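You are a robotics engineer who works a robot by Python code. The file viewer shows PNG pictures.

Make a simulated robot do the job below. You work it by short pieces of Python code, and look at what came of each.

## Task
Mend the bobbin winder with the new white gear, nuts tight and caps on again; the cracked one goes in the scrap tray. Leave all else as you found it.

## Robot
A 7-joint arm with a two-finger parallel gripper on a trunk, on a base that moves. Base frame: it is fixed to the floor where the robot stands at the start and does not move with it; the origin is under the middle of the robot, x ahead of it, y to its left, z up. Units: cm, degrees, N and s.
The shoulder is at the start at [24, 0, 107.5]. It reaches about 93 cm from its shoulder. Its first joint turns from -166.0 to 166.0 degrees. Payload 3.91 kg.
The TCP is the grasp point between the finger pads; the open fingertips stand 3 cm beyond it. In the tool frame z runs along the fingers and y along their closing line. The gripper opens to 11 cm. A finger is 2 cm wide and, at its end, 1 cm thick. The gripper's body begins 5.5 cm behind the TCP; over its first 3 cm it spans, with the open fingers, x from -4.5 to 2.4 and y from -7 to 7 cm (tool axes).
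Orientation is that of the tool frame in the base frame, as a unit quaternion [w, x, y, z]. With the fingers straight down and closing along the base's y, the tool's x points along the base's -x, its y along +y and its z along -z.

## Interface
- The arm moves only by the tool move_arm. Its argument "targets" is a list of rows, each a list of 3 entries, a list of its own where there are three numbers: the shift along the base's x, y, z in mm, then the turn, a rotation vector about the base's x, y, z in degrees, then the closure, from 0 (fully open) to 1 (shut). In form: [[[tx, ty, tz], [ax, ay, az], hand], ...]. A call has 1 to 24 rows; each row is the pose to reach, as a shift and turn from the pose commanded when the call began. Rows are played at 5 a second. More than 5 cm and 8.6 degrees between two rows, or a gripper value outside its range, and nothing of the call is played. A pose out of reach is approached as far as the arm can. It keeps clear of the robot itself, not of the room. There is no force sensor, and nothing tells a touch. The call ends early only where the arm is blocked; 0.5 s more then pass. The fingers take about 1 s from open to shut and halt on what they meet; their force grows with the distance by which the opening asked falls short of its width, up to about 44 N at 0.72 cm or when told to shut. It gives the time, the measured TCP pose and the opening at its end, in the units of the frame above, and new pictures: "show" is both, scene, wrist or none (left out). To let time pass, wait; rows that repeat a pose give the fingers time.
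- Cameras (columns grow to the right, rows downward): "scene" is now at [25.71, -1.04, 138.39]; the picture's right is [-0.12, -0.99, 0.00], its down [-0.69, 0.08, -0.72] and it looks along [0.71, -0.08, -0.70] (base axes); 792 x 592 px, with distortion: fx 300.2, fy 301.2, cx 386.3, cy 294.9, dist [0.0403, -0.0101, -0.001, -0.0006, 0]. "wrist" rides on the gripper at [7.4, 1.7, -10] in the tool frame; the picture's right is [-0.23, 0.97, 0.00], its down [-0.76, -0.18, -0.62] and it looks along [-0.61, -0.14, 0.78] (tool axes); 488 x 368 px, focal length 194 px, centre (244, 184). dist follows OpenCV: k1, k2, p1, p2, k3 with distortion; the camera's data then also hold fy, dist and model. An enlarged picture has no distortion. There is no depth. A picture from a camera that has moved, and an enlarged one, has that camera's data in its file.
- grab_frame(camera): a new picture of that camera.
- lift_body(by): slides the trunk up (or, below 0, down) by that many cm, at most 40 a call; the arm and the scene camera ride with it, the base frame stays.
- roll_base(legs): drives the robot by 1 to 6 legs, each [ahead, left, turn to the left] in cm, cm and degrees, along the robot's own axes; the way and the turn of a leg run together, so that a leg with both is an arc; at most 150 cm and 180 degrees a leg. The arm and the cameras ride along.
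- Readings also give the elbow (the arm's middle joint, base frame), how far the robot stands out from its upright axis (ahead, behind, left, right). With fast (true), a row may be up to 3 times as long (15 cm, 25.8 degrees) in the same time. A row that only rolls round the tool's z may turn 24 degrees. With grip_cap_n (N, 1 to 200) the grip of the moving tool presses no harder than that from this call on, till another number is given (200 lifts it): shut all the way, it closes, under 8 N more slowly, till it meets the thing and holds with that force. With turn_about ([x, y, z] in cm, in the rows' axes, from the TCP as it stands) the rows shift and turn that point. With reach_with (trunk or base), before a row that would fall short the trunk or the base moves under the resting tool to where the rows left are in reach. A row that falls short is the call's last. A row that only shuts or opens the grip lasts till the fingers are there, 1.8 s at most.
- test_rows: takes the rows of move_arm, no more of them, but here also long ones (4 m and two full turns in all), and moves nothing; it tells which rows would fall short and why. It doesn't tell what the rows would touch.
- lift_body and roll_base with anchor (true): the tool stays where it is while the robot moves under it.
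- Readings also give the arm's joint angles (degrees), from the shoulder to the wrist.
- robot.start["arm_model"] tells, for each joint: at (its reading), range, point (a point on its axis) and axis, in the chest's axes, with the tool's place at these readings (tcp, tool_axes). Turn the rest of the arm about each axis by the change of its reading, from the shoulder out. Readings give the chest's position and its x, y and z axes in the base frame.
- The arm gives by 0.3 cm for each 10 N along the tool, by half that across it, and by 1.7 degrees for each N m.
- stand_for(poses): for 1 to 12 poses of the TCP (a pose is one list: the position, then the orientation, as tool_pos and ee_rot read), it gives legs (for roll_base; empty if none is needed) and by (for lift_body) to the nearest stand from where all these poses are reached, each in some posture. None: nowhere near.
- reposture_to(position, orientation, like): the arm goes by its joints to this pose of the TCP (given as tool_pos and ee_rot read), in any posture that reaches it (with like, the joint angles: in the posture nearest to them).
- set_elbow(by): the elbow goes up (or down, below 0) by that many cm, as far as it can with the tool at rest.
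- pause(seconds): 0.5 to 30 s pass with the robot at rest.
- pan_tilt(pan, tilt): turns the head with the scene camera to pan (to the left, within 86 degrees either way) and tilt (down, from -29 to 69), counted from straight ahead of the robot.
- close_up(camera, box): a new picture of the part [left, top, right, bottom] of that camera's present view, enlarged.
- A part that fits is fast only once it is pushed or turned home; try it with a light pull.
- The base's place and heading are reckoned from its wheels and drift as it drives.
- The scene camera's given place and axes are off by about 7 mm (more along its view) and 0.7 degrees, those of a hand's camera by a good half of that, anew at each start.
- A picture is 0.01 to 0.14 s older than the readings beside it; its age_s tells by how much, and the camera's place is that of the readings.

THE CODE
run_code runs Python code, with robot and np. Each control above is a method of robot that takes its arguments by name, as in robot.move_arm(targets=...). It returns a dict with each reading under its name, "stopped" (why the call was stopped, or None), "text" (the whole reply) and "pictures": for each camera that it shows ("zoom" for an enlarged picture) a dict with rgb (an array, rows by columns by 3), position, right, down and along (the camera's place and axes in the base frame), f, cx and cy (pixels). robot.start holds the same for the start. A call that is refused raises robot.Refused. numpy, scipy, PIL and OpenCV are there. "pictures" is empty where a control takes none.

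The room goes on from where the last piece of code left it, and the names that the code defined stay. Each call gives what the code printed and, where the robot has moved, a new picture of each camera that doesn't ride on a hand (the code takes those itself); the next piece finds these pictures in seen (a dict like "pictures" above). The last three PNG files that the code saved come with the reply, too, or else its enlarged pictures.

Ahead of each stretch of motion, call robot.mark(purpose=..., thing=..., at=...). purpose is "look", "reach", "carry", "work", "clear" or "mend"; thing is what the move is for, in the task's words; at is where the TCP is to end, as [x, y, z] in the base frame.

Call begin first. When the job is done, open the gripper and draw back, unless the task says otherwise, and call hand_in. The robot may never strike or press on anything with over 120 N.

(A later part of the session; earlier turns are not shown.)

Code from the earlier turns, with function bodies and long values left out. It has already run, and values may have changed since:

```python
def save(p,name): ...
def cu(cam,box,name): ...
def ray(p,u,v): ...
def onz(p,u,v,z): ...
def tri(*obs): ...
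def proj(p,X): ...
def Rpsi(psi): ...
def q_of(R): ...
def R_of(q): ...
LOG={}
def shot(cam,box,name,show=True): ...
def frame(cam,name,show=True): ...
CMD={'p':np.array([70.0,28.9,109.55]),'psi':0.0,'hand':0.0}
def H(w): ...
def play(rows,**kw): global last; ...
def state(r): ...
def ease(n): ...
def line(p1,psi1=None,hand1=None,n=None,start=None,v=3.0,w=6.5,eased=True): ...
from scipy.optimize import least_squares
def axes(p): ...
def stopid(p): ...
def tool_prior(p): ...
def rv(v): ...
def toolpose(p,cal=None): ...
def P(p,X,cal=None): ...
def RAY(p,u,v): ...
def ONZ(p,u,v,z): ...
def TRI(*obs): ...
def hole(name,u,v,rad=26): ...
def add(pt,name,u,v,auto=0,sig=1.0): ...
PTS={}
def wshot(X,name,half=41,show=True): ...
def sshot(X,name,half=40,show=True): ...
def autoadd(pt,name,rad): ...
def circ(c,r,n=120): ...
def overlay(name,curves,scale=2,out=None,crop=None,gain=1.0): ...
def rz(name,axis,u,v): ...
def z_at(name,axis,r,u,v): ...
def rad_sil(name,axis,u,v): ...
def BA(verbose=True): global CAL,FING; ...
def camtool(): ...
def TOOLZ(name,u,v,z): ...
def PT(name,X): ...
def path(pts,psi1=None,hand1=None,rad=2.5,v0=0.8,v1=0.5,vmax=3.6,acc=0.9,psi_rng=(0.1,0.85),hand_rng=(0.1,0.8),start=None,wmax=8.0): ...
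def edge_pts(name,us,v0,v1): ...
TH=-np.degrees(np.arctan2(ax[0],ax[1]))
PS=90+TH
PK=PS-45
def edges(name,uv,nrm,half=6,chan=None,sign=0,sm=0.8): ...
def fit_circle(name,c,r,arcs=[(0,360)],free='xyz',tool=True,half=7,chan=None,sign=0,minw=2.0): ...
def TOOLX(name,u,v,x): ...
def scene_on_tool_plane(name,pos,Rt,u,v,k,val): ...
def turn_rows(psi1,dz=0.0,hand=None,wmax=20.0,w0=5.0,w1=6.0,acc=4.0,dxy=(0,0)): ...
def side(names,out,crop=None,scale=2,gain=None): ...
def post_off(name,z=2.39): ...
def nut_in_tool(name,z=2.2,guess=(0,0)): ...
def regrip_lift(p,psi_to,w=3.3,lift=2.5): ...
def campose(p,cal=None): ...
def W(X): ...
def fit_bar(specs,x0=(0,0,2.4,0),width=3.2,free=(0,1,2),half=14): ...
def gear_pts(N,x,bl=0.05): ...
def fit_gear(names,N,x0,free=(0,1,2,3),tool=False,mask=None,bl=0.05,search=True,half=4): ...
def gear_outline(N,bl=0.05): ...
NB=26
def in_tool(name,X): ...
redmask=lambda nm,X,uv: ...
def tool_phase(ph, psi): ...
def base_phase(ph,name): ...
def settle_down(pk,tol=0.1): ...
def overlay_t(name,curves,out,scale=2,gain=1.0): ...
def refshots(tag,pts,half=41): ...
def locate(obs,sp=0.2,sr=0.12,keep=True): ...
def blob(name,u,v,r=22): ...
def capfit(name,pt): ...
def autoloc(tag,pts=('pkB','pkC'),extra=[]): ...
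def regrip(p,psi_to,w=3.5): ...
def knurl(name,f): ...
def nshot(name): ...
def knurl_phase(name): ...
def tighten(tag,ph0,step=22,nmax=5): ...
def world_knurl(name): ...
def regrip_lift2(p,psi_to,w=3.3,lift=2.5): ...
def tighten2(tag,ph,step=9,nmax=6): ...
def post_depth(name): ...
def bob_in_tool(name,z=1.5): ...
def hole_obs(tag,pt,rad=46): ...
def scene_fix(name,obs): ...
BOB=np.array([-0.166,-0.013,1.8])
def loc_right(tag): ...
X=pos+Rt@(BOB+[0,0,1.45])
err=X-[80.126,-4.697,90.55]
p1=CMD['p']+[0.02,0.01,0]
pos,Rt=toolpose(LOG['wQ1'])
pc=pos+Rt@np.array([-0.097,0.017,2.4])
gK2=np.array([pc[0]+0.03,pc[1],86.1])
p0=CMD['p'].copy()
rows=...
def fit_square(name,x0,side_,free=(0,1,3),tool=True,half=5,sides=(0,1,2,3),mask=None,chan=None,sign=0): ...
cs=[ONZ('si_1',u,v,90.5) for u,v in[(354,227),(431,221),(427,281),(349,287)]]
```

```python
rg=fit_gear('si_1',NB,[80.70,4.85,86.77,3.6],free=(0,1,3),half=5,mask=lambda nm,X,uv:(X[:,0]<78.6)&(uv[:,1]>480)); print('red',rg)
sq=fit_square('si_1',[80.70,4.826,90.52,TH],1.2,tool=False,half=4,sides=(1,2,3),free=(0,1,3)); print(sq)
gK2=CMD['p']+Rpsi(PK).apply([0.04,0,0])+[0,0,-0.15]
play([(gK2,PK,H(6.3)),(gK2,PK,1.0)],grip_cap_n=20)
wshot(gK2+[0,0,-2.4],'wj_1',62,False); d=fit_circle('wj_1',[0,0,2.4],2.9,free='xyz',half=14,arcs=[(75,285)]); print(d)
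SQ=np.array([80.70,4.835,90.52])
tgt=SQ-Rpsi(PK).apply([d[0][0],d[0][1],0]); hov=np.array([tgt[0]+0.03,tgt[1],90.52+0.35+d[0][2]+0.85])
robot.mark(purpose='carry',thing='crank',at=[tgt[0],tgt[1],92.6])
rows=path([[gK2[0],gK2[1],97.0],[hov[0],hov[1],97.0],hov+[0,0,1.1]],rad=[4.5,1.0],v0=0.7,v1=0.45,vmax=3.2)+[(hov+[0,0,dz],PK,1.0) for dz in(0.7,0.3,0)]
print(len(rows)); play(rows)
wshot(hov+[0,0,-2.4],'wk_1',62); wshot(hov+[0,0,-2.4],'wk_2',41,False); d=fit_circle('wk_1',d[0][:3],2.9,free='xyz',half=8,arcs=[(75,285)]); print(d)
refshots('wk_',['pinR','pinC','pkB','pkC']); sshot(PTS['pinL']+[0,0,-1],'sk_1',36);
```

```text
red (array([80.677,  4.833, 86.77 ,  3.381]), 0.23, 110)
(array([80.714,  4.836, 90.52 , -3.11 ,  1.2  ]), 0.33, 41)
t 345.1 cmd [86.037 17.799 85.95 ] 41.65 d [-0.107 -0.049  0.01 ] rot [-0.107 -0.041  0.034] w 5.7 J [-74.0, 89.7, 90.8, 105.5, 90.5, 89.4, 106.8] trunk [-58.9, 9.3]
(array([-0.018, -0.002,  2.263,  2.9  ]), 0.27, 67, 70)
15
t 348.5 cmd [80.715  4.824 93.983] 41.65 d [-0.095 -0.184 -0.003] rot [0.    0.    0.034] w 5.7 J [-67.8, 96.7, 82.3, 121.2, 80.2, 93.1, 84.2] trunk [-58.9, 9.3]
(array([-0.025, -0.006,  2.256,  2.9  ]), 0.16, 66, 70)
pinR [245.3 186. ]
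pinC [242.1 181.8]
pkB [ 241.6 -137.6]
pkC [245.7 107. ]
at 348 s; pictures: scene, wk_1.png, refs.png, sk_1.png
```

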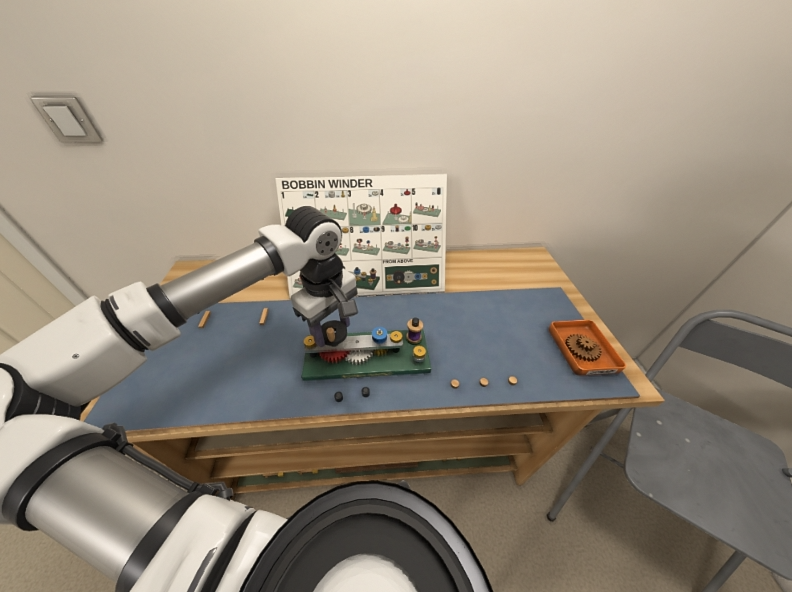

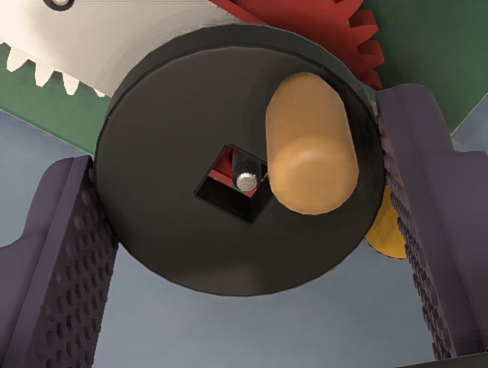

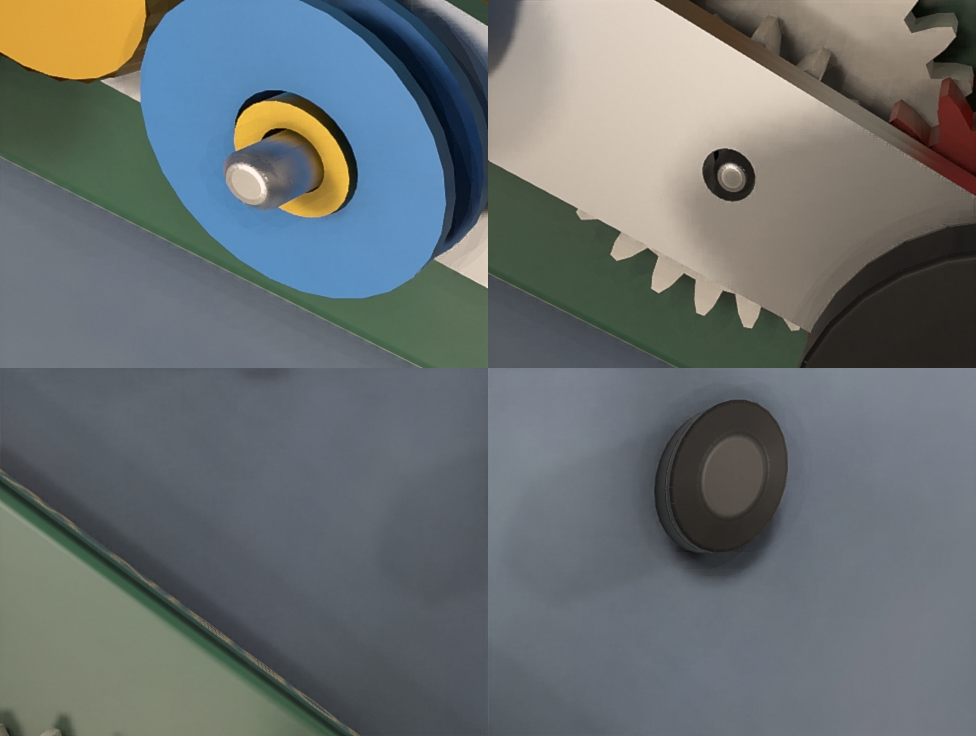

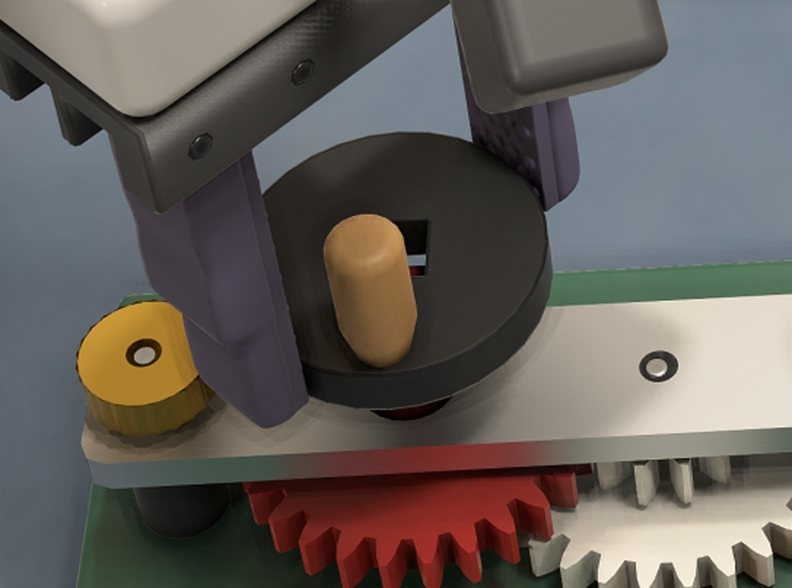

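```python
def pin_tip(name,pt,r=0.18):
    f=fit_circle(name,PTS[pt],r+0.02,free='xyr',tool=False,half=9,chan=[1,1,1],sign=-1); return P(LOG[name],f[0][:3]),f
(u0,v0),f=pin_tip('wk_2','pinL'); print(u0,v0,f)
(u,v),_=capfit('wk__pkC','pkC')
pos,Rt=locate([('wk_2','pinL',u0,v0),('wk__pinR','pinR',246,183),('wk__pinC','pinCt',242.5,177.5),('wk__pkC','pkC',u,v)],keep=False)
hs=fit_square('wk_2',[d[0][0],d[0][1],d[0][2],45],1.3,free=(0,1,3,4),half=6,mask=lambda uv:uv[:,0]<275); print(hs)
X=pos+Rt@hs[0][:3]; print('hole world',X,'err',X[:2]-SQ[:2],'angle',base_phase(hs[0][3],'wk_2')%90-90)
print(scene_fix('sk_1',[('nutL',)+hole('sk_1',143,352,30)[0],('pinCt',657,368)]))
print('scene disc',fit_circle('sk_1',X,2.89,arcs=[(-130,-75),(-30,40),(190,230)],free='xyr',tool=False,half=7))
a=np.radians(hs[0][3]); cur=[np.array([hs[0][:3]+hs[0][4]/2*(np.array([np.cos(a+k*np.pi/2),np.sin(a+k*np.pi/2),0])+t*np.array([-np.sin(a+k*np.pi/2),np.cos(a+k*np.pi/2),0])) for k in range(4) for t in np.linspace(-1,1,10)])]
overlay_t('wk_2',cur,'o1.png',2,2.0)
```

```text
248.18274573638482 181.677210651369 (array([80.676,  4.871, 91.538,  0.208]), 0.27, 120, 120)
tool-cmd [-0.034 -0.089  0.038] rot [-0.002  0.166  0.155] res [-0.6 -0.6  0.1  0.3  0.2  0.9  0.3 -0.5]
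(array([-0.031, -0.006,  2.256, 44.905,  1.324]), 0.08, 40)
hole world [80.702  4.751 91.765] err [ 0.002 -0.084] angle -3.096139501409141
[ 0.4  1.  -0.4 -1. ]
scene disc (array([80.739,  4.725, 91.765,  2.882]), 0.27, 56, 57)
at 348 s; pictures: o1.png
```

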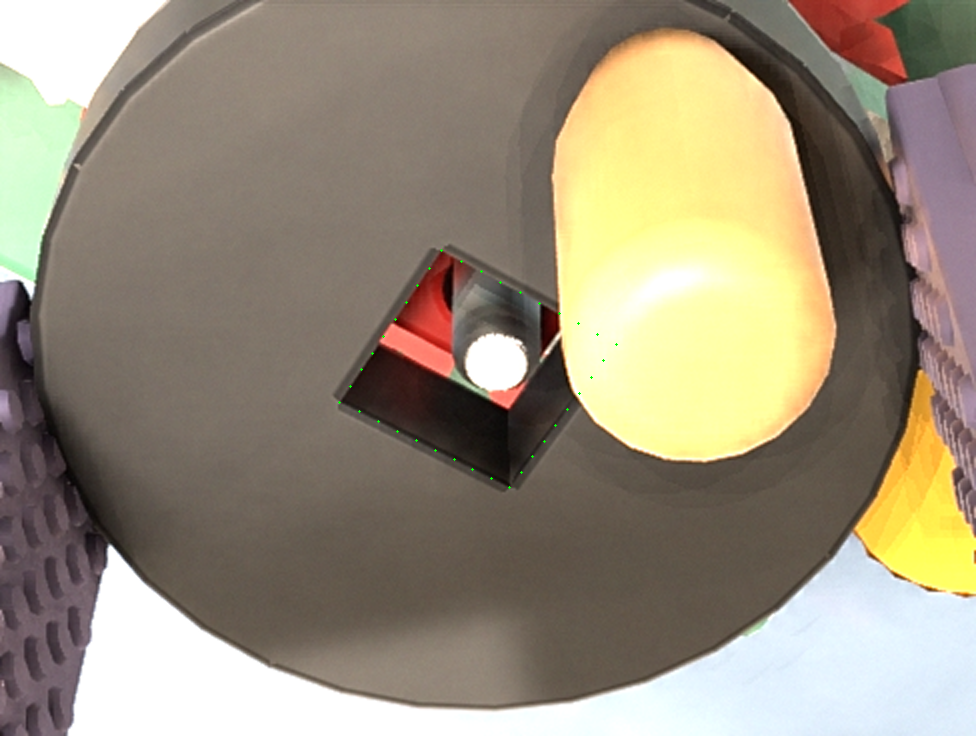

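```python
def loc_crank(tag):
    wshot(CMD['p']+[0,0,-2.4],tag+'2',41,False); wshot(PTS['pkC'],tag+'pkC',41,False); wshot(PTS['pinR'],tag+'pinR',41,False)
    (u0,v0),f=pin_tip(tag+'2','pinL'); (u1,v1),f1=pin_tip(tag+'pinR','pinR'); (u,v),_=capfit(tag+'pkC','pkC'); print(f,f1)
    pos,Rt=locate([(tag+'2','pinL',u0,v0),(tag+'pinR','pinR',u1,v1),(tag+'pkC','pkC',u,v)],keep=False)
    h=fit_square(tag+'2',hs[0][:4],1.324,free=(0,1,3),half=4,mask=lambda uv:uv[:,0]<275); X=pos+Rt@(h[0][:3]+[0,0,0.85]); print(h,'err',X-SQ); return X-SQ
play([(CMD['p']+[0,0.1,-0.2],PK,1.0)])
err=loc_crank('wl_'); save(LOG['wl_2'],'wl_2.png')
```

```text
t 349.0 cmd [80.715  4.924 93.783] 41.65 d [-0.185 -0.034  0.007] rot [0.    0.    0.034] w 5.7 J [-68.0, 96.6, 82.5, 121.3, 80.4, 93.0, 84.2] trunk [-58.9, 9.3]
(array([80.696,  4.961, 91.538,  0.208]), 0.49, 119, 120) (array([80.152, -4.605, 91.537,  0.2  ]), 0.24, 120, 120)
tool-cmd [-0.128 -0.149  0.055] rot [0.077 0.093 0.121] res [-0.5 -0.2  0.   0.1  0.5  0. ]
(array([-0.031, -0.006,  2.256, 44.771,  1.324]), 0.03, 39) err [-0.091 -0.039  0.212]
at 349 s; pictures: scene, wl_2.png
```

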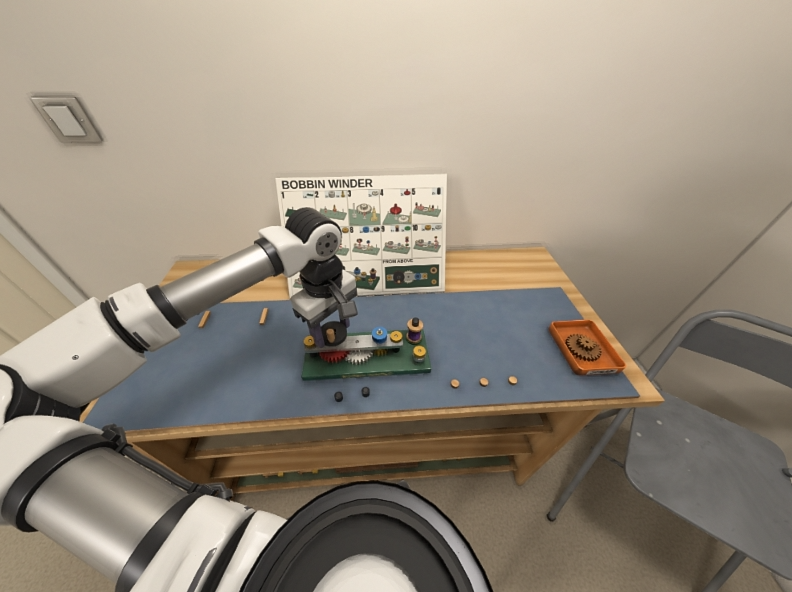

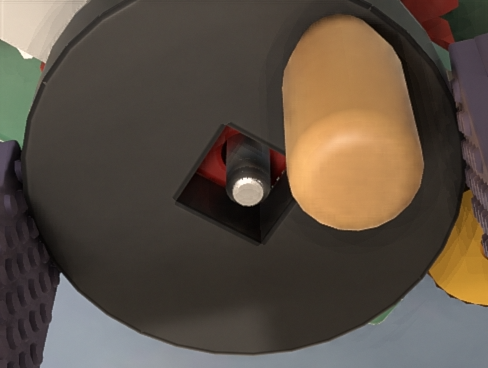

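```python
play([(CMD['p']+[0.08,0.05,-0.08],PK,1.0)])
err=loc_crank('wm_')
if abs(err[0])<0.07 and -0.05<err[1]<0.11:
    p1=CMD['p']-[err[0]*.4,err[1]*.3,0]
    play([(p1+[0,0,-dz],PK,1.0) for dz in(0.15,0.33,0.55)])
    err=loc_crank('wn_'); save(LOG['wn_2'],'wn_2.png')
```

```text
t 349.5 cmd [80.795  4.974 93.703] 41.65 d [-0.045 -0.094  0.207] rot [-0.107 -0.041  0.034] w 5.7 J [-68.0, 96.6, 82.6, 121.0, 80.5, 93.0, 84.5] trunk [-58.9, 9.3]
(array([80.767,  4.969, 91.538,  0.206]), 0.41, 116, 120) (array([80.211, -4.619, 91.537,  0.2  ]), 0.19, 120, 120)
tool-cmd [-0.076 -0.122  0.084] rot [0.002 0.082 0.017] res [ 0.3 -0.8 -0.6 -0.   0.4  0.8]
(array([-0.032, -0.006,  2.256, 44.94 ,  1.324]), 0.02, 40) err [0.043 0.035 0.161]
t 350.6 cmd [80.778  4.964 93.153] 41.65 d [-0.188 -0.014  0.047] rot [0.    0.    0.034] w 5.7 J [-68.2, 96.2, 83.3, 121.3, 81.2, 92.6, 84.5] trunk [-58.9, 9.3]
(array([80.656,  4.83 , 91.538,  0.207]), 0.48, 119, 120) (array([80.089, -4.758, 91.537,  0.201]), 0.24, 120, 120)
tool-cmd [-0.092 -0.012  0.018] rot [-0.013  0.174  0.066] res [-0.3 -0.3 -0.   0.3  0.3 -0.1]
(array([-0.024, -0.006,  2.256, 44.682,  1.324]), 0.22, 40) err [-0.001  0.128 -0.455]
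at 351 s; pictures: scene, wn_2.png
```

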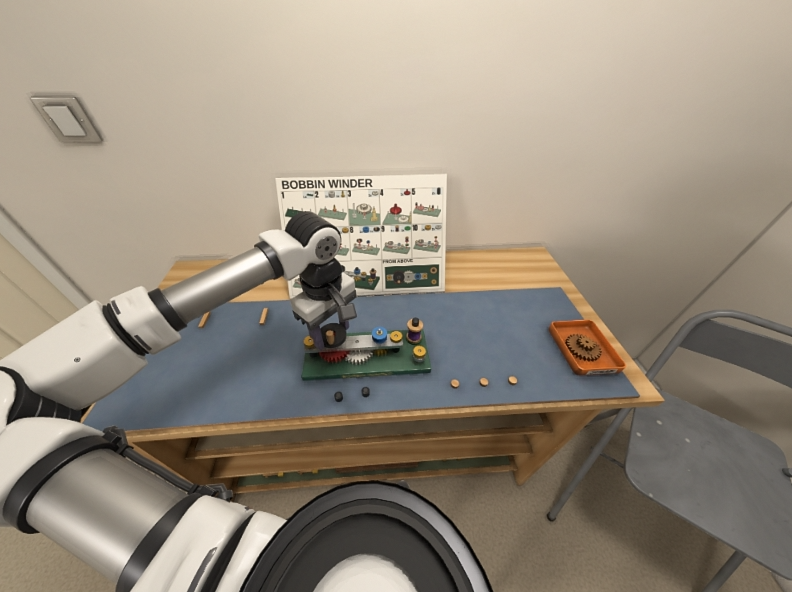

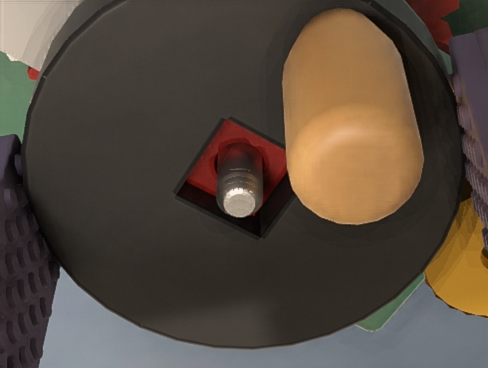

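```python
p1=CMD['p']+[0,-0.05,0]
play([(p1+[0,0,-dz],PK,1.0) for dz in(0.25,0.5,0.72)])
robot.mark(purpose='clear',thing='crank',at=(CMD['p']+[0,0,5]).tolist())
play([(CMD['p'],PK,H(7.0))])
wshot(PTS['pinL']+[0,0,-1],'wo_2',41,False); side(['wO2','wo_2'],'m.png',(100,60,400,300),2,1.6)
gc=np.array([PTS['pkC'][0]+0.05,PTS['pkC'][1],86.05])
robot.mark(purpose='reach',thing='cap of the crank',at=gc.tolist())
p0=CMD['p'].copy()
rows=path([[p0[0],p0[1],98.3],[gc[0],gc[1],97.3],gc],psi1=0,hand1=H(2.9),rad=[1.8,4.0],v0=0.9,v1=0.35,psi_rng=(0.2,0.7),hand_rng=(0.25,0.6),vmax=3.2)
print(len(rows)); play(rows)
def cap_in_tool(name,z=1.7):
    return fit_circle(name,[0,0,z],0.42,free='xyr',half=14,chan=[1,1,1],sign=-1,minw=0.5)
wshot(PTS['pkC']+[0,0,-0.4],'wp_1',41); print(cap_in_tool('wp_1')); sshot(PTS['pinL']+[0,-2,-2],'sp_1',40);
```

```text
t 351.5 cmd [80.778  4.914 92.433] 41.65 d [0.022 0.056 0.237] rot [-0.148  0.066  0.034] w 5.7 J [-68.2, 95.7, 84.0, 121.4, 81.9, 92.1, 84.6] trunk [-58.9, 9.3]
t 352.3 cmd [80.778  4.914 92.433] 41.65 d [-0.178  0.176  0.047] rot [-0.148  0.066  0.034] w 6.97 J [-68.3, 95.6, 84.1, 121.5, 82.0, 92.0, 84.7] trunk [-58.9, 9.3]
13
t 355.3 cmd [70.882  4.491 86.05 ] 0.0 d [-0.182  0.149  0.13 ] rot [-0.115  0.    -0.115] w 2.89 J [-78.8, 86.8, 90.4, 140.3, 92.3, 92.1, 118.6] trunk [-58.9, 9.3]
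(array([-0.035, -0.123,  1.7  ,  0.421]), 0.24, 120, 120)
at 355 s; pictures: scene, m.png, wp_1.png, sp_1.png
```

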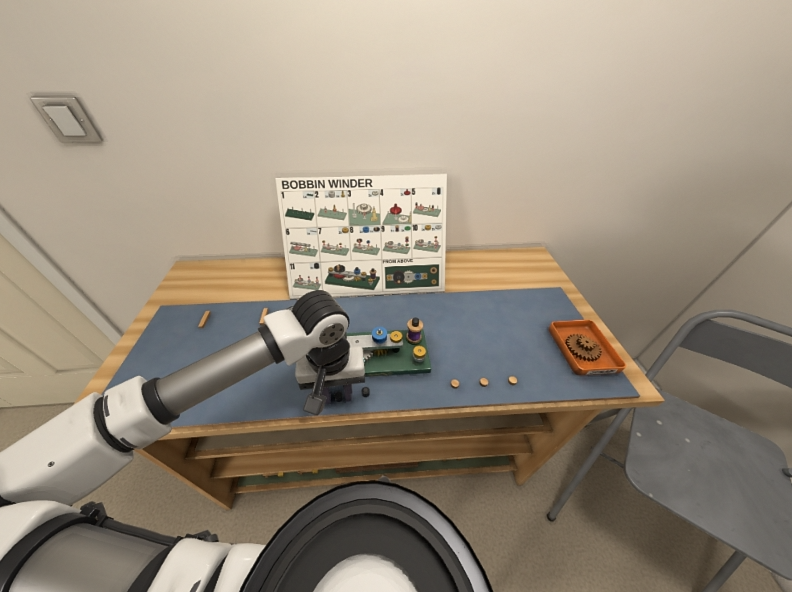

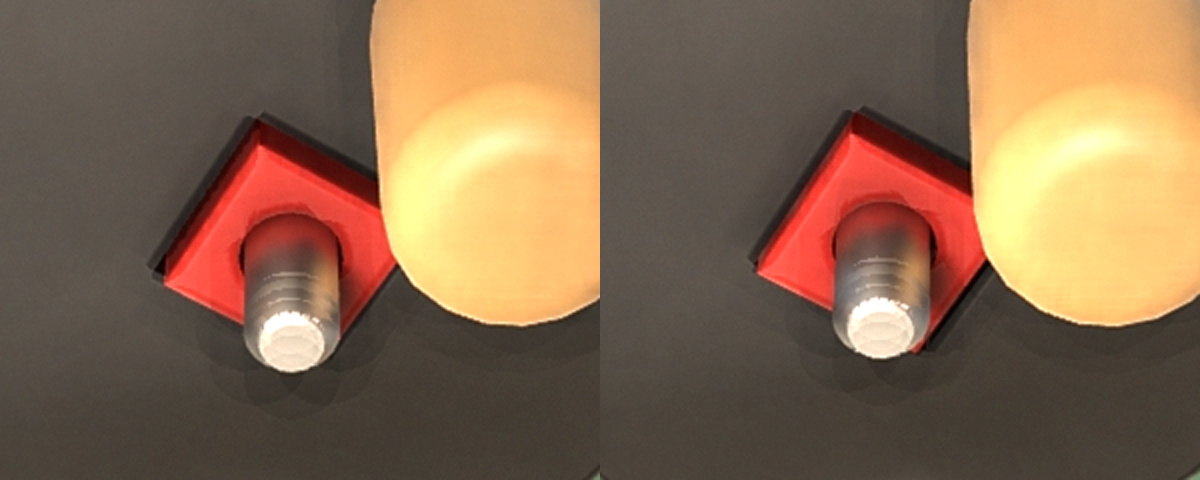

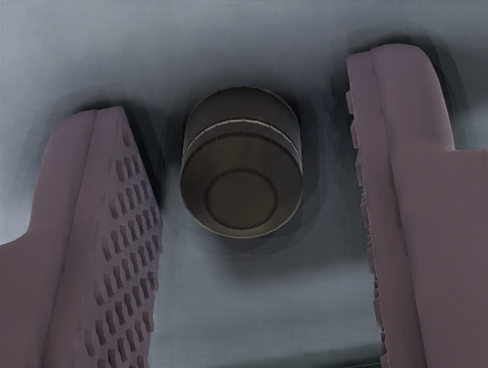

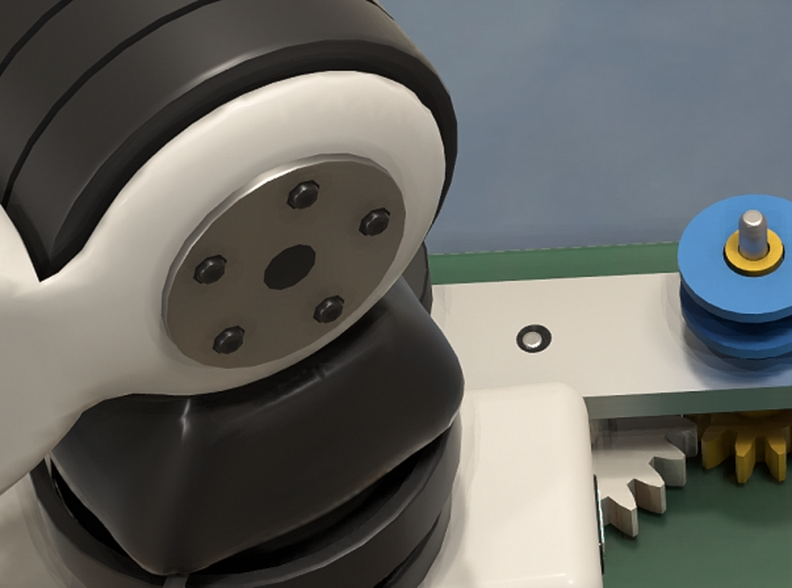

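```python
gc=CMD['p']+Rpsi(0).apply([-0.04,-0.11,0])
play([(gc,0,H(2.1)),(gc,0,1.0)],grip_cap_n=38)
def cap_pose(name,z=1.7):
    a=cap_in_tool(name,z)[0]
    b=fit_circle(name,[a[0],a[1],z+0.33],0.8,free='xyr',half=6,arcs=[(125,235),(-60,60)],minw=0.5)
    return a,b
wshot(PTS['pkC']+[0,0,-0.4],'wq_1',41,False)
for n in('wF1','wG1','wH1','wJ1','wq_1'): print(n,cap_pose(n))
a,_=cap_pose('wq_1')
tgt=PTS['pinL']-Rpsi(0).apply([a[0],a[1],0]); hov=np.array([tgt[0]+0.06,tgt[1],91.54+0.45+3.22])
robot.mark(purpose='carry',thing='cap of the crank',at=[tgt[0],tgt[1],94.0])
rows=path([[gc[0],gc[1],98.3],[hov[0],hov[1],98.3],hov],rad=[4.0,1.0],v0=0.7,v1=0.35,vmax=3.2)
print(len(rows)); play(rows)
wshot(hov+[0,0,-2.4],'wr_1',41); print(cap_pose('wr_1'))
refshots('wr_',['nutL','pinCt','pinR','nutT']); sshot(PTS['pinL']+[0,0,0.5],'sr_1',30);
```

```text
t 356.5 cmd [70.922  4.381 86.05 ] 0.0 d [-0.012  0.079  0.07 ] rot [-0.115  0.    -0.115] w 1.49 J [-78.5, 86.8, 90.4, 140.2, 92.3, 92.1, 118.4] trunk [-58.9, 9.3]
wF1 (array([0.037, 0.012, 1.7  , 0.418]), (array([0.03 , 0.008, 2.03 , 0.797]), 0.23, 75, 77))
wG1 (array([0.034, 0.009, 1.7  , 0.417]), (array([-0.006, -0.024,  2.03 ,  0.78 ]), 0.67, 68, 77))
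wH1 (array([-0.038, -0.004,  1.7  ,  0.422]), (array([-0.086, -0.012,  2.03 ,  0.786]), 0.22, 70, 77))
wJ1 (array([-0.089, -0.008,  1.7  ,  0.422]), (array([-0.101, -0.008,  2.03 ,  0.803]), 0.25, 72, 77))
wq_1 (array([ 0.006, -0.021,  1.7  ,  0.423]), (array([-0.007, -0.021,  2.03 ,  0.815]), 0.25, 75, 77))
11
t 359.1 cmd [80.754  4.901 95.21 ] 0.0 d [-0.044  0.019  0.04 ] rot [-0.115  0.     0.   ] w 1.49 J [-68.0, 96.3, 80.4, 120.7, 79.6, 94.9, 126.3] trunk [-58.9, 9.3]
(array([ 0.008, -0.023,  1.7  ,  0.425]), (array([-0.039, -0.02 ,  2.03 ,  0.787]), 0.3, 68, 77))
nutL [245.5 183.9]
pinCt [245.7 184.4]
pinR [246.5 184.3]
nutT [243.9 184.1]
at 359 s; pictures: scene, wr_1.png, refs.png, sr_1.png
```

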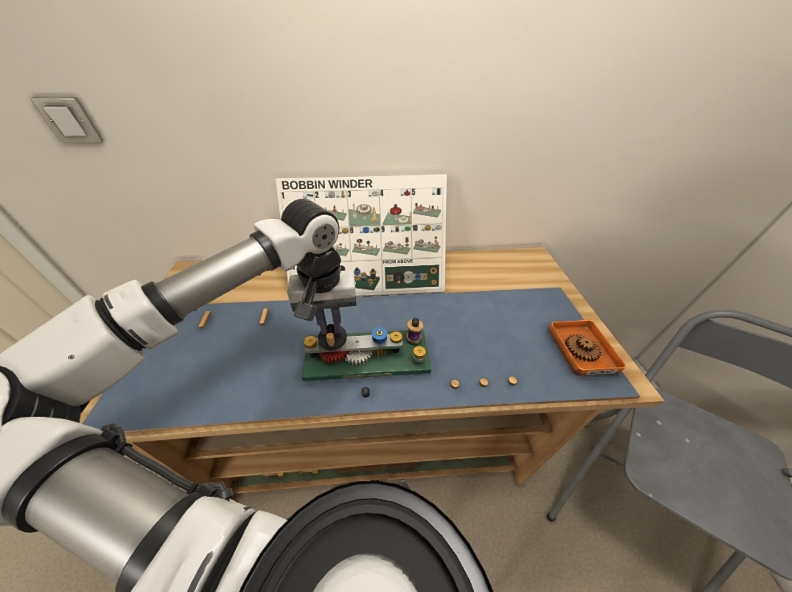

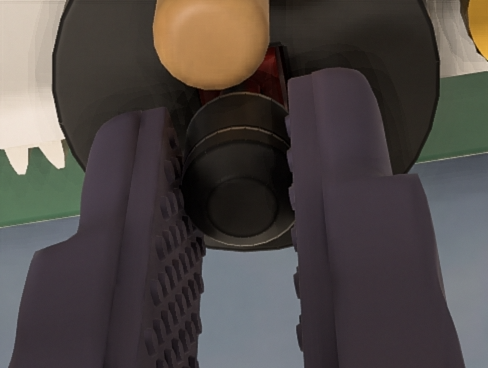

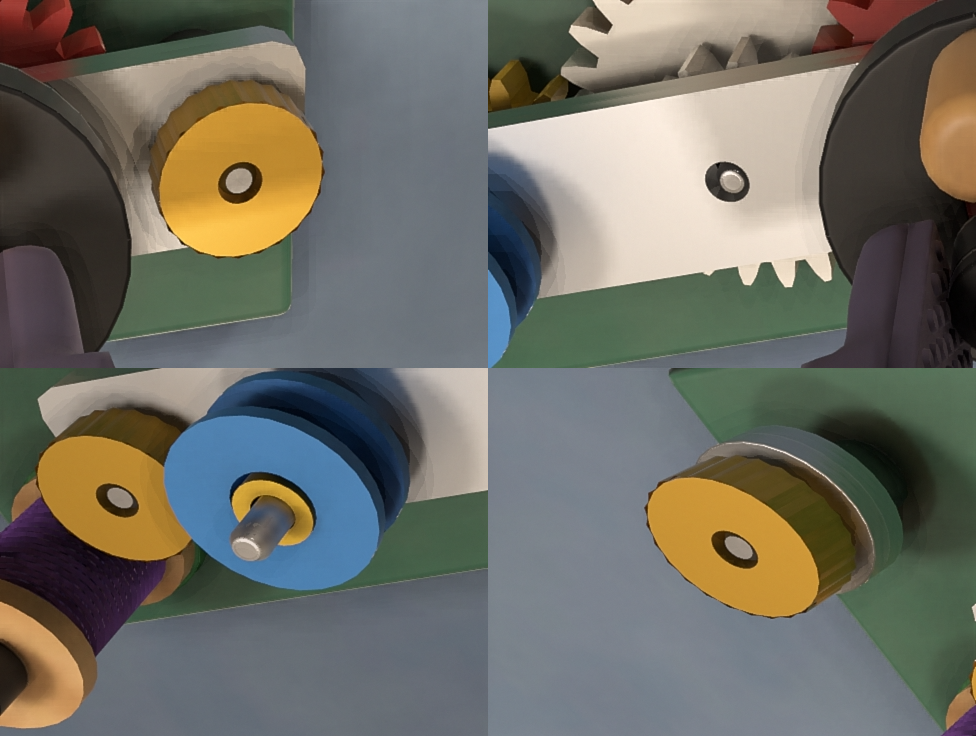

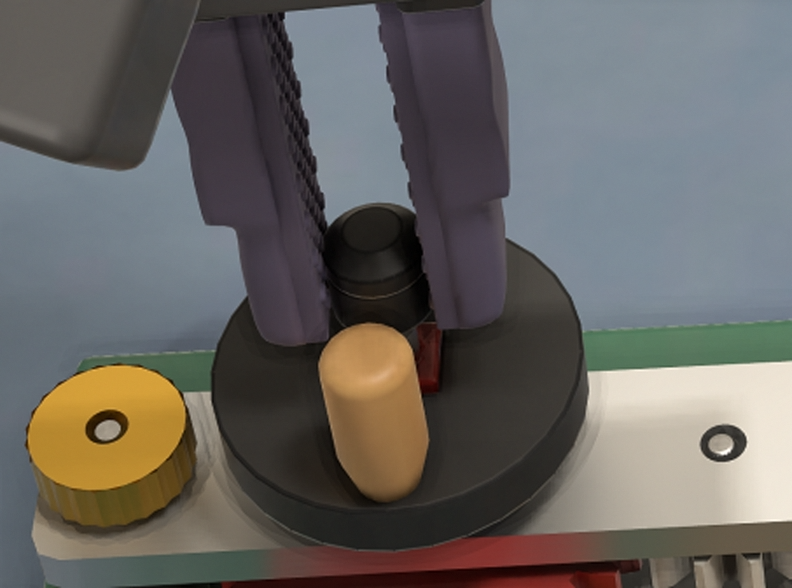

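```python
def loc_front(tag,pts=('nutL','nutT','nutR')):
    for n in pts: wshot(PTS[n],tag+n,41,False)
    return locate([hole_obs(tag,n,36) for n in pts],keep=False)
pos,Rt=locate([hole_obs('wr__','nutL',36),hole_obs('wr__','nutT',36),('wr__pinCt','pinCt',244,181),('wr__pinR','pinR',245.5,182)],keep=False)
CAP=np.array([0.015,-0.022,1.68]); X=pos+Rt@(CAP+[0,0,1.5]); print('err',X-PTS['pinL'])
pos,Rt=loc_front('wr_b'); X=pos+Rt@(CAP+[0,0,1.5]); print('err',X-PTS['pinL'])
```

```text
tool-cmd [-0.05   0.057  0.046] rot [-0.092  0.063 -0.008] res [ 0.1 -0.3 -0.4  0.2 -0.2  1.2  0.5 -0.8]
err [-0.003  0.051  0.538]
tool-cmd [-0.06   0.051  0.062] rot [-0.055  0.075  0.026] res [ 0.  -0.2 -0.   0.   0.   0.2]
err [-0.013  0.048  0.554]
at 359 s; pictures: 827_zoom.png, 829_zoom.png, 831_zoom.png
```

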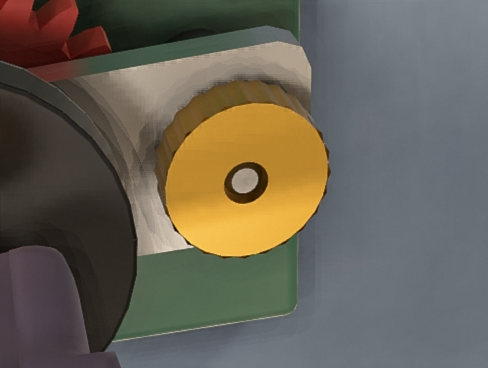

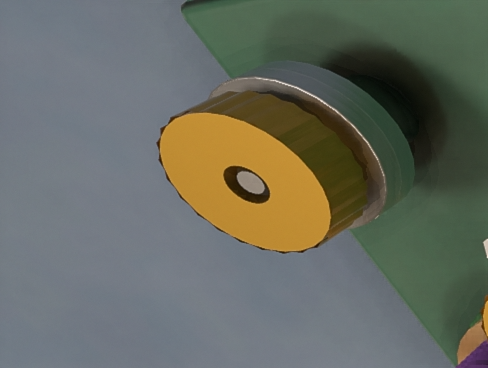

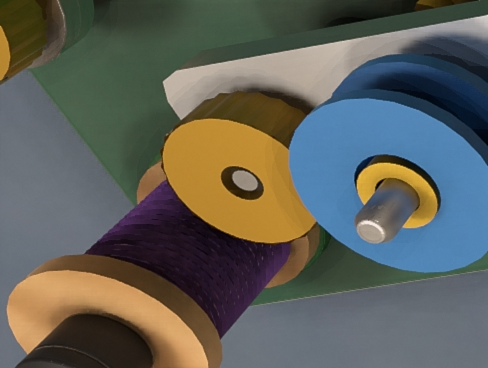

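```python
robot.mark(purpose='work',thing='cap of the crank',at=[80.72,4.88,93.97])
p1=CMD['p']+[0.0,-0.04,0]
play([(p1+[0,0,-dz],0,1.0) for dz in(0.25,0.5,0.75,1.0,1.25,1.5)])
def cap_state(tag,pin,pts=('nutL','nutT','nutR')):
    pos,Rt=loc_front(tag,pts); wshot(PTS[pin]+[0,0,0.4],tag+'c',41,False); a=cap_in_tool(tag+'c',1.68)[0]
    # top centre on the pin's axis
    uv=PT(tag+'c',a[:3])[0]; o,d=RAY(LOG[tag+'c'],*uv); q=PTS[pin][:2]-o[:2]; t=(q@d[:2])/(d[:2]@d[:2]); X=o+t*d
    print('cap in tool',a,'tool z',pos[2],'top z by grip',pos[2]-1.68,'top z on pin axis',X[2],'side',X[:2]-PTS[pin][:2]); return X[2]
cap_state('ws_','pinL'); save(LOG['ws_c'],'ws_c.png'); sshot(PTS['pinL']+[0,0,0.5],'ss_1',30);
```

```text
t 360.6 cmd [80.754  4.861 93.71 ] 0.0 d [-0.124  0.079  0.3  ] rot [-0.115 -0.115 -0.115] w 1.49 J [-68.0, 95.5, 81.8, 121.2, 81.1, 94.0, 126.1] trunk [-58.9, 9.3]
tool-cmd [-0.062  0.015  0.296] rot [-0.064 -0.055  0.037] res [ 0.1  0.2  0.  -0.2 -0.1 -0. ]
cap in tool [ 0.022 -0.02   1.68   0.424] tool z 94.00618216419058 top z by grip 92.32618216419057 top z on pin axis 92.3122798811007 side [-0.007 -0.028]
at 361 s; pictures: scene, ws_c.png, ss_1.png
```

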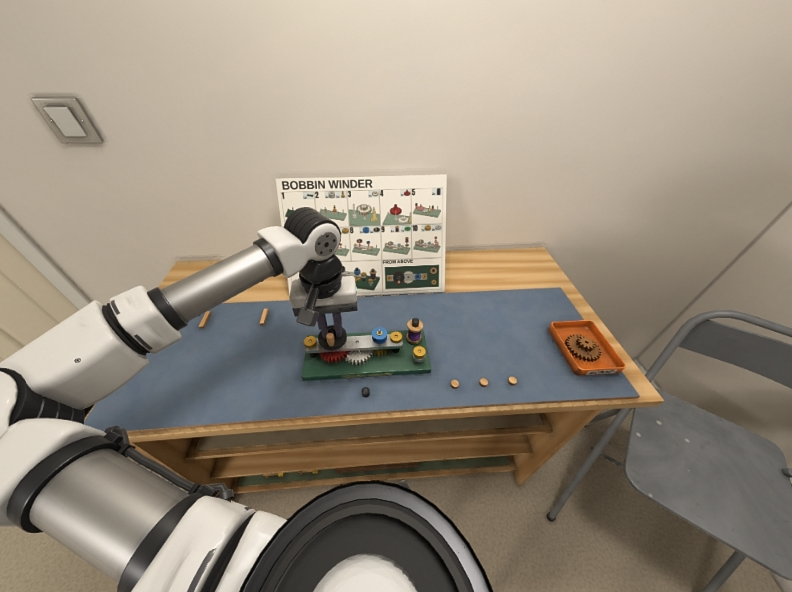

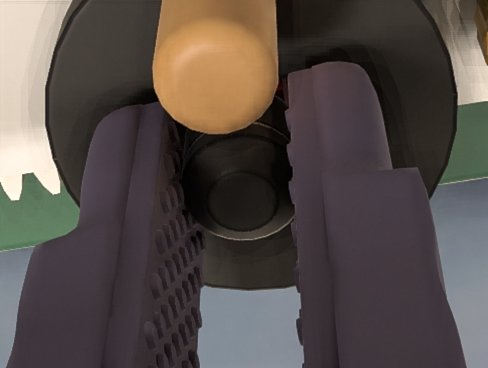

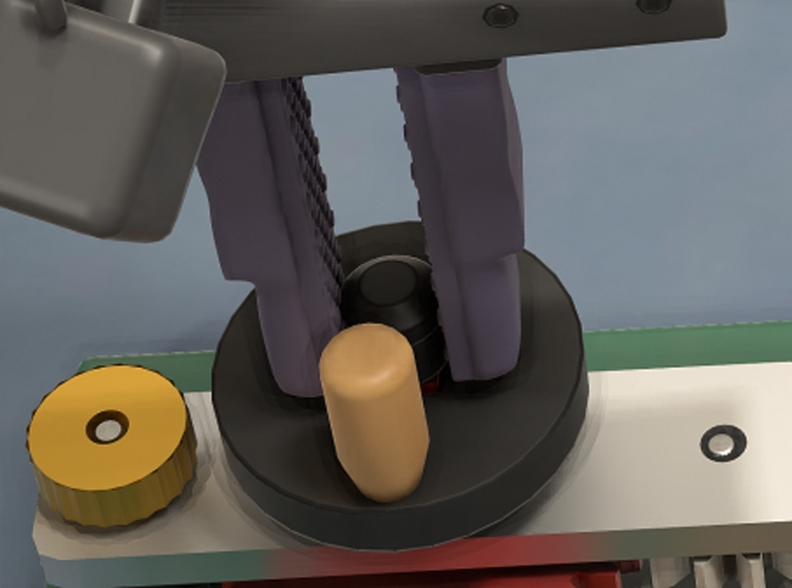

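```python
p1=CMD['p'].copy()
play([(p1+[0,0,-0.25],0,1.0),(p1+[0,0,-0.5],0,1.0)])
cap_state('wt_','pinL')
zn=toolpose(LOG['wt_c'])[0][2]
play([(np.array([p1[0],p1[1],z]),0,1.0) for z in(zn-0.25,zn+0.16)])
cap_state('wu_','pinL'); save(LOG['wu_c'],'wu_c.png')
```

```text
t 361.2 cmd [80.754  4.861 93.21 ] 0.0 d [-0.064 -0.001  0.65 ] rot [-0.115 -0.229  0.   ] w 1.49 J [-68.0, 95.4, 82.0, 121.2, 81.3, 93.8, 126.1] trunk [-58.9, 9.3]
tool-cmd [-0.023  0.024  0.685] rot [-0.059 -0.175  0.019] res [ 0.1 -0.2 -0.1  0.1 -0.   0.2]
cap in tool [ 0.021 -0.018  1.68   0.423] tool z 93.89522709635067 top z by grip 92.21522709635066 top z on pin axis 92.26225731958287 side [-0.002 -0.007]
t 361.9 cmd [80.754  4.861 94.055] 0.0 d [-0.044 -0.001 -0.195] rot [ 0.     0.    -0.115] w 1.49 J [-67.9, 95.5, 81.9, 121.1, 81.0, 94.0, 126.2] trunk [-58.9, 9.3]
tool-cmd [-0.009  0.031 -0.166] rot [-0.116  0.064  0.001] res [ 0.   0.2  0.2 -0.2 -0.2 -0. ]
cap in tool [ 0.021 -0.02   1.68   0.424] tool z 93.88887871704884 top z by grip 92.20887871704883 top z on pin axis 92.26525189646048 side [-0.    -0.002]
at 362 s; pictures: scene, wu_c.png
```

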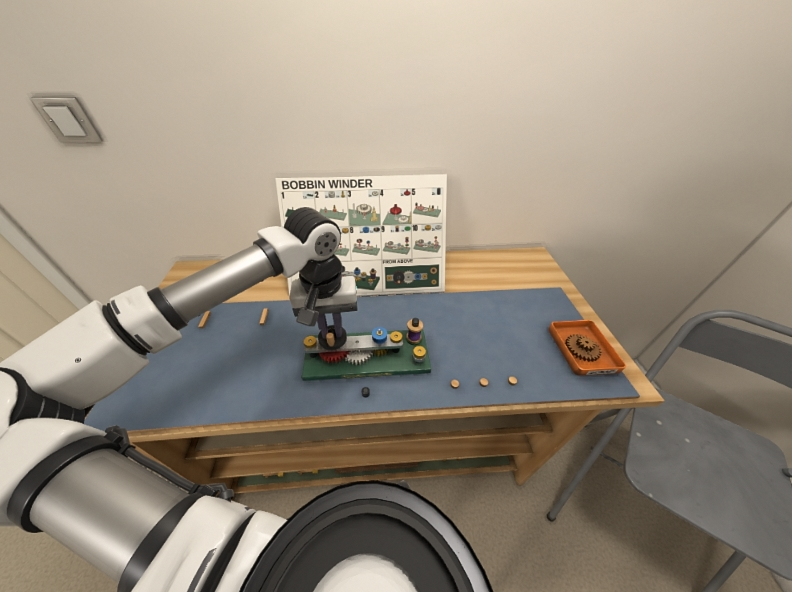

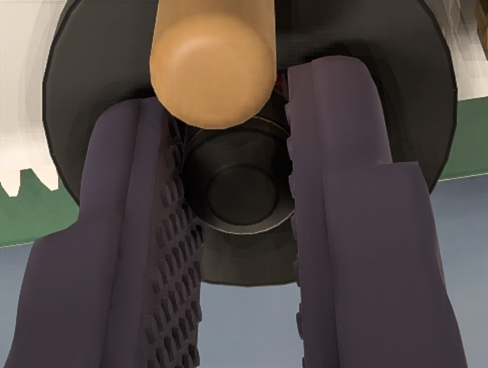

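```python
def top_on_axis(name,pin):
    a=cap_in_tool(name,1.68)[0]; uv=PT(name,a[:3])[0]; o,d=RAY(LOG[name],*uv); q=PTS[pin][:2]-o[:2]; t=(q@d[:2])/(d[:2]@d[:2]); return (o+t*d).round(3),a.round(3)
print('start: crank cap',top_on_axis('wD1','pinL'),'bobbin cap',top_on_axis('wI1','pinR'))
robot.mark(purpose='clear',thing='cap of the crank',at=(CMD['p']+[0,0,4]).tolist())
play([(CMD['p']-[0,0,0.15],0,H(2.9))])
cap_state('wv_','pinL')
gc=np.array([PTS['pkB'][0]+0.05,PTS['pkB'][1]-0.03,86.05])
robot.mark(purpose='reach',thing='cap of the bobbin',at=gc.tolist())
p0=CMD['p'].copy()
rows=path([[p0[0],p0[1],98.5],[gc[0],gc[1],97.3],gc],rad=[1.6,4.0],v0=0.9,v1=0.35,vmax=3.4)
print(len(rows)); play(rows)
wshot(PTS['pkB']+[0,0,-0.4],'ww_1',41); print(cap_in_tool('ww_1'))
```

```text
start: crank cap (array([80.688,  4.878, 92.264]), array([-0.107,  0.085,  1.68 ,  0.417])) bobbin cap (array([80.132, -4.71 , 92.26 ]), array([ 0.078, -0.073,  1.68 ,  0.418]))
t 362.6 cmd [80.754  4.861 93.905] 0.0 d [-0.104  0.079 -0.115] rot [ 0.     0.    -0.115] w 2.89 J [-68.1, 95.4, 81.9, 121.3, 81.1, 93.9, 126.1] trunk [-58.9, 9.3]
tool-cmd [-0.121  0.03   0.018] rot [-0.077  0.004 -0.009] res [ 0.  -0.1  0.   0.1 -0.   0. ]
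cap in tool [-0.071 -0.019  1.68   0.422] tool z 93.92326204486601 top z by grip 92.243262044866 top z on pin axis 92.26993754861931 side [-0.002 -0.006]
11
t 365.3 cmd [71.188 -0.896 86.05 ] 0.0 d [ 0.322 -0.014  0.13 ] rot [ 0.     0.    -0.115] w 2.89 J [-68.3, 92.3, 92.5, 139.9, 90.3, 86.5, 108.5] trunk [-58.9, 9.3]
(array([ 0.12 , -0.008,  1.7  ,  0.508]), 0.6, 82, 120)
at 365 s; pictures: scene, ww_1.png
```

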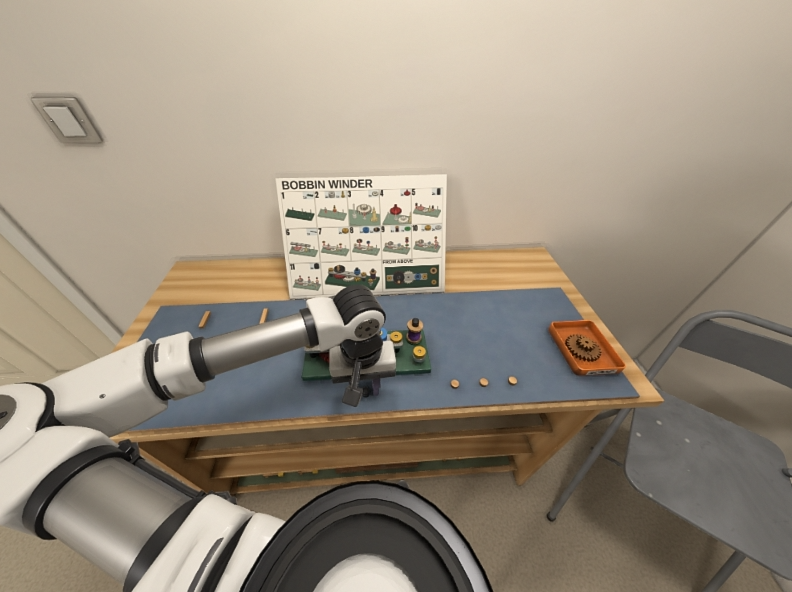

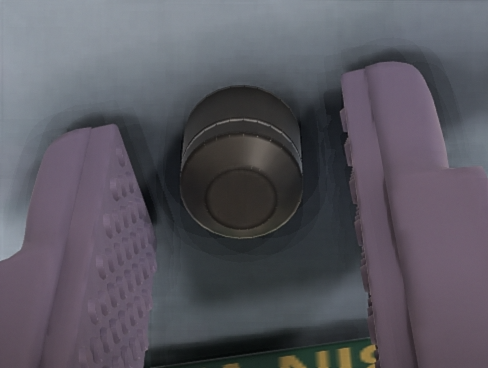

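```python
def cap_in_tool(name,z=1.7,g=(0,0)):
    return fit_circle(name,[g[0],g[1],z],0.42,free='xyr',half=12,chan=[1,1,1],sign=-1,minw=0.5)
t=TOOLZ('ww_1',241,199,1.72); t=cap_in_tool('ww_1',1.72,t[:2]); print(t); t=t[0]
gc=CMD['p']+Rpsi(0).apply([t[0]*0.8,t[1],0])
play([((gc+CMD['p'])/2,0,H(2.5)),(gc,0,H(2.1)),(gc,0,1.0)],grip_cap_n=38)
wshot(PTS['pkB']+[0,0,-0.4],'wx_1',41,False); a=cap_in_tool('wx_1',1.7); print(a); a=a[0]
tgt=PTS['pinR']-Rpsi(0).apply([a[0],a[1],0]); hov=np.array([tgt[0]+0.03,tgt[1],91.54+0.4+3.22])
robot.mark(purpose='carry',thing='cap of the bobbin',at=[tgt[0],tgt[1],94.0])
rows=path([[gc[0],gc[1],97.3],[hov[0],hov[1],97.3],hov],rad=[4.5,1.0],v0=0.7,v1=0.35,vmax=3.2)
print(len(rows)); play(rows)
wshot(hov+[0,0,-2.4],'wy_1',41,False); a=cap_in_tool('wy_1',1.7,a[:2]); print(a)
def loc_bob(tag):
    for n in('nutR','nutT','nutL'): wshot(PTS[n],tag+n,41,False)
    return locate([hole_obs(tag,n,36) for n in('nutR','nutT','nutL')],keep=False)
pos,Rt=loc_bob('wy_'); CAP=a[0][:3]; X=pos+Rt@(CAP+[0,0,1.5]); err=X-PTS['pinR']; print('err',err)
save(LOG['wy_1'],'wy_1.png'); save(LOG['wy_nutL'],'wy_nutL.png'); sshot(PTS['pinR']+[0,0,0.5],'sy_1',30);
```

```text
(array([0.207, 0.01 , 1.72 , 0.419]), 0.24, 120, 120)
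t 366.7 cmd [71.022 -0.886 86.05 ] 0.0 d [-0.012  0.016  0.09 ] rot [ 0.     0.    -0.115] w 1.49 J [-68.6, 92.4, 92.5, 140.3, 90.4, 86.5, 108.3] trunk [-58.9, 9.3]
(array([-0.076, -0.018,  1.7  ,  0.422]), 0.22, 118, 120)
11
t 369.3 cmd [80.084 -4.698 95.16 ] 0.0 d [0.046 0.078 0.04 ] rot [ 0.     0.    -0.115] w 1.49 J [-55.6, 99.1, 81.8, 122.0, 77.9, 91.9, 112.7] trunk [-58.9, 9.3]
(array([-0.073, -0.017,  1.7  ,  0.422]), 0.22, 118, 120)
tool-cmd [-0.003  0.04  -0.07 ] rot [-0.103 -0.073 -0.024] res [ 0.1  0.  -0.1 -0.  -0.  -0.1]
err [0.027 0.035 0.353]
at 369 s; pictures: scene, wy_1.png, wy_nutL.png, sy_1.png
```

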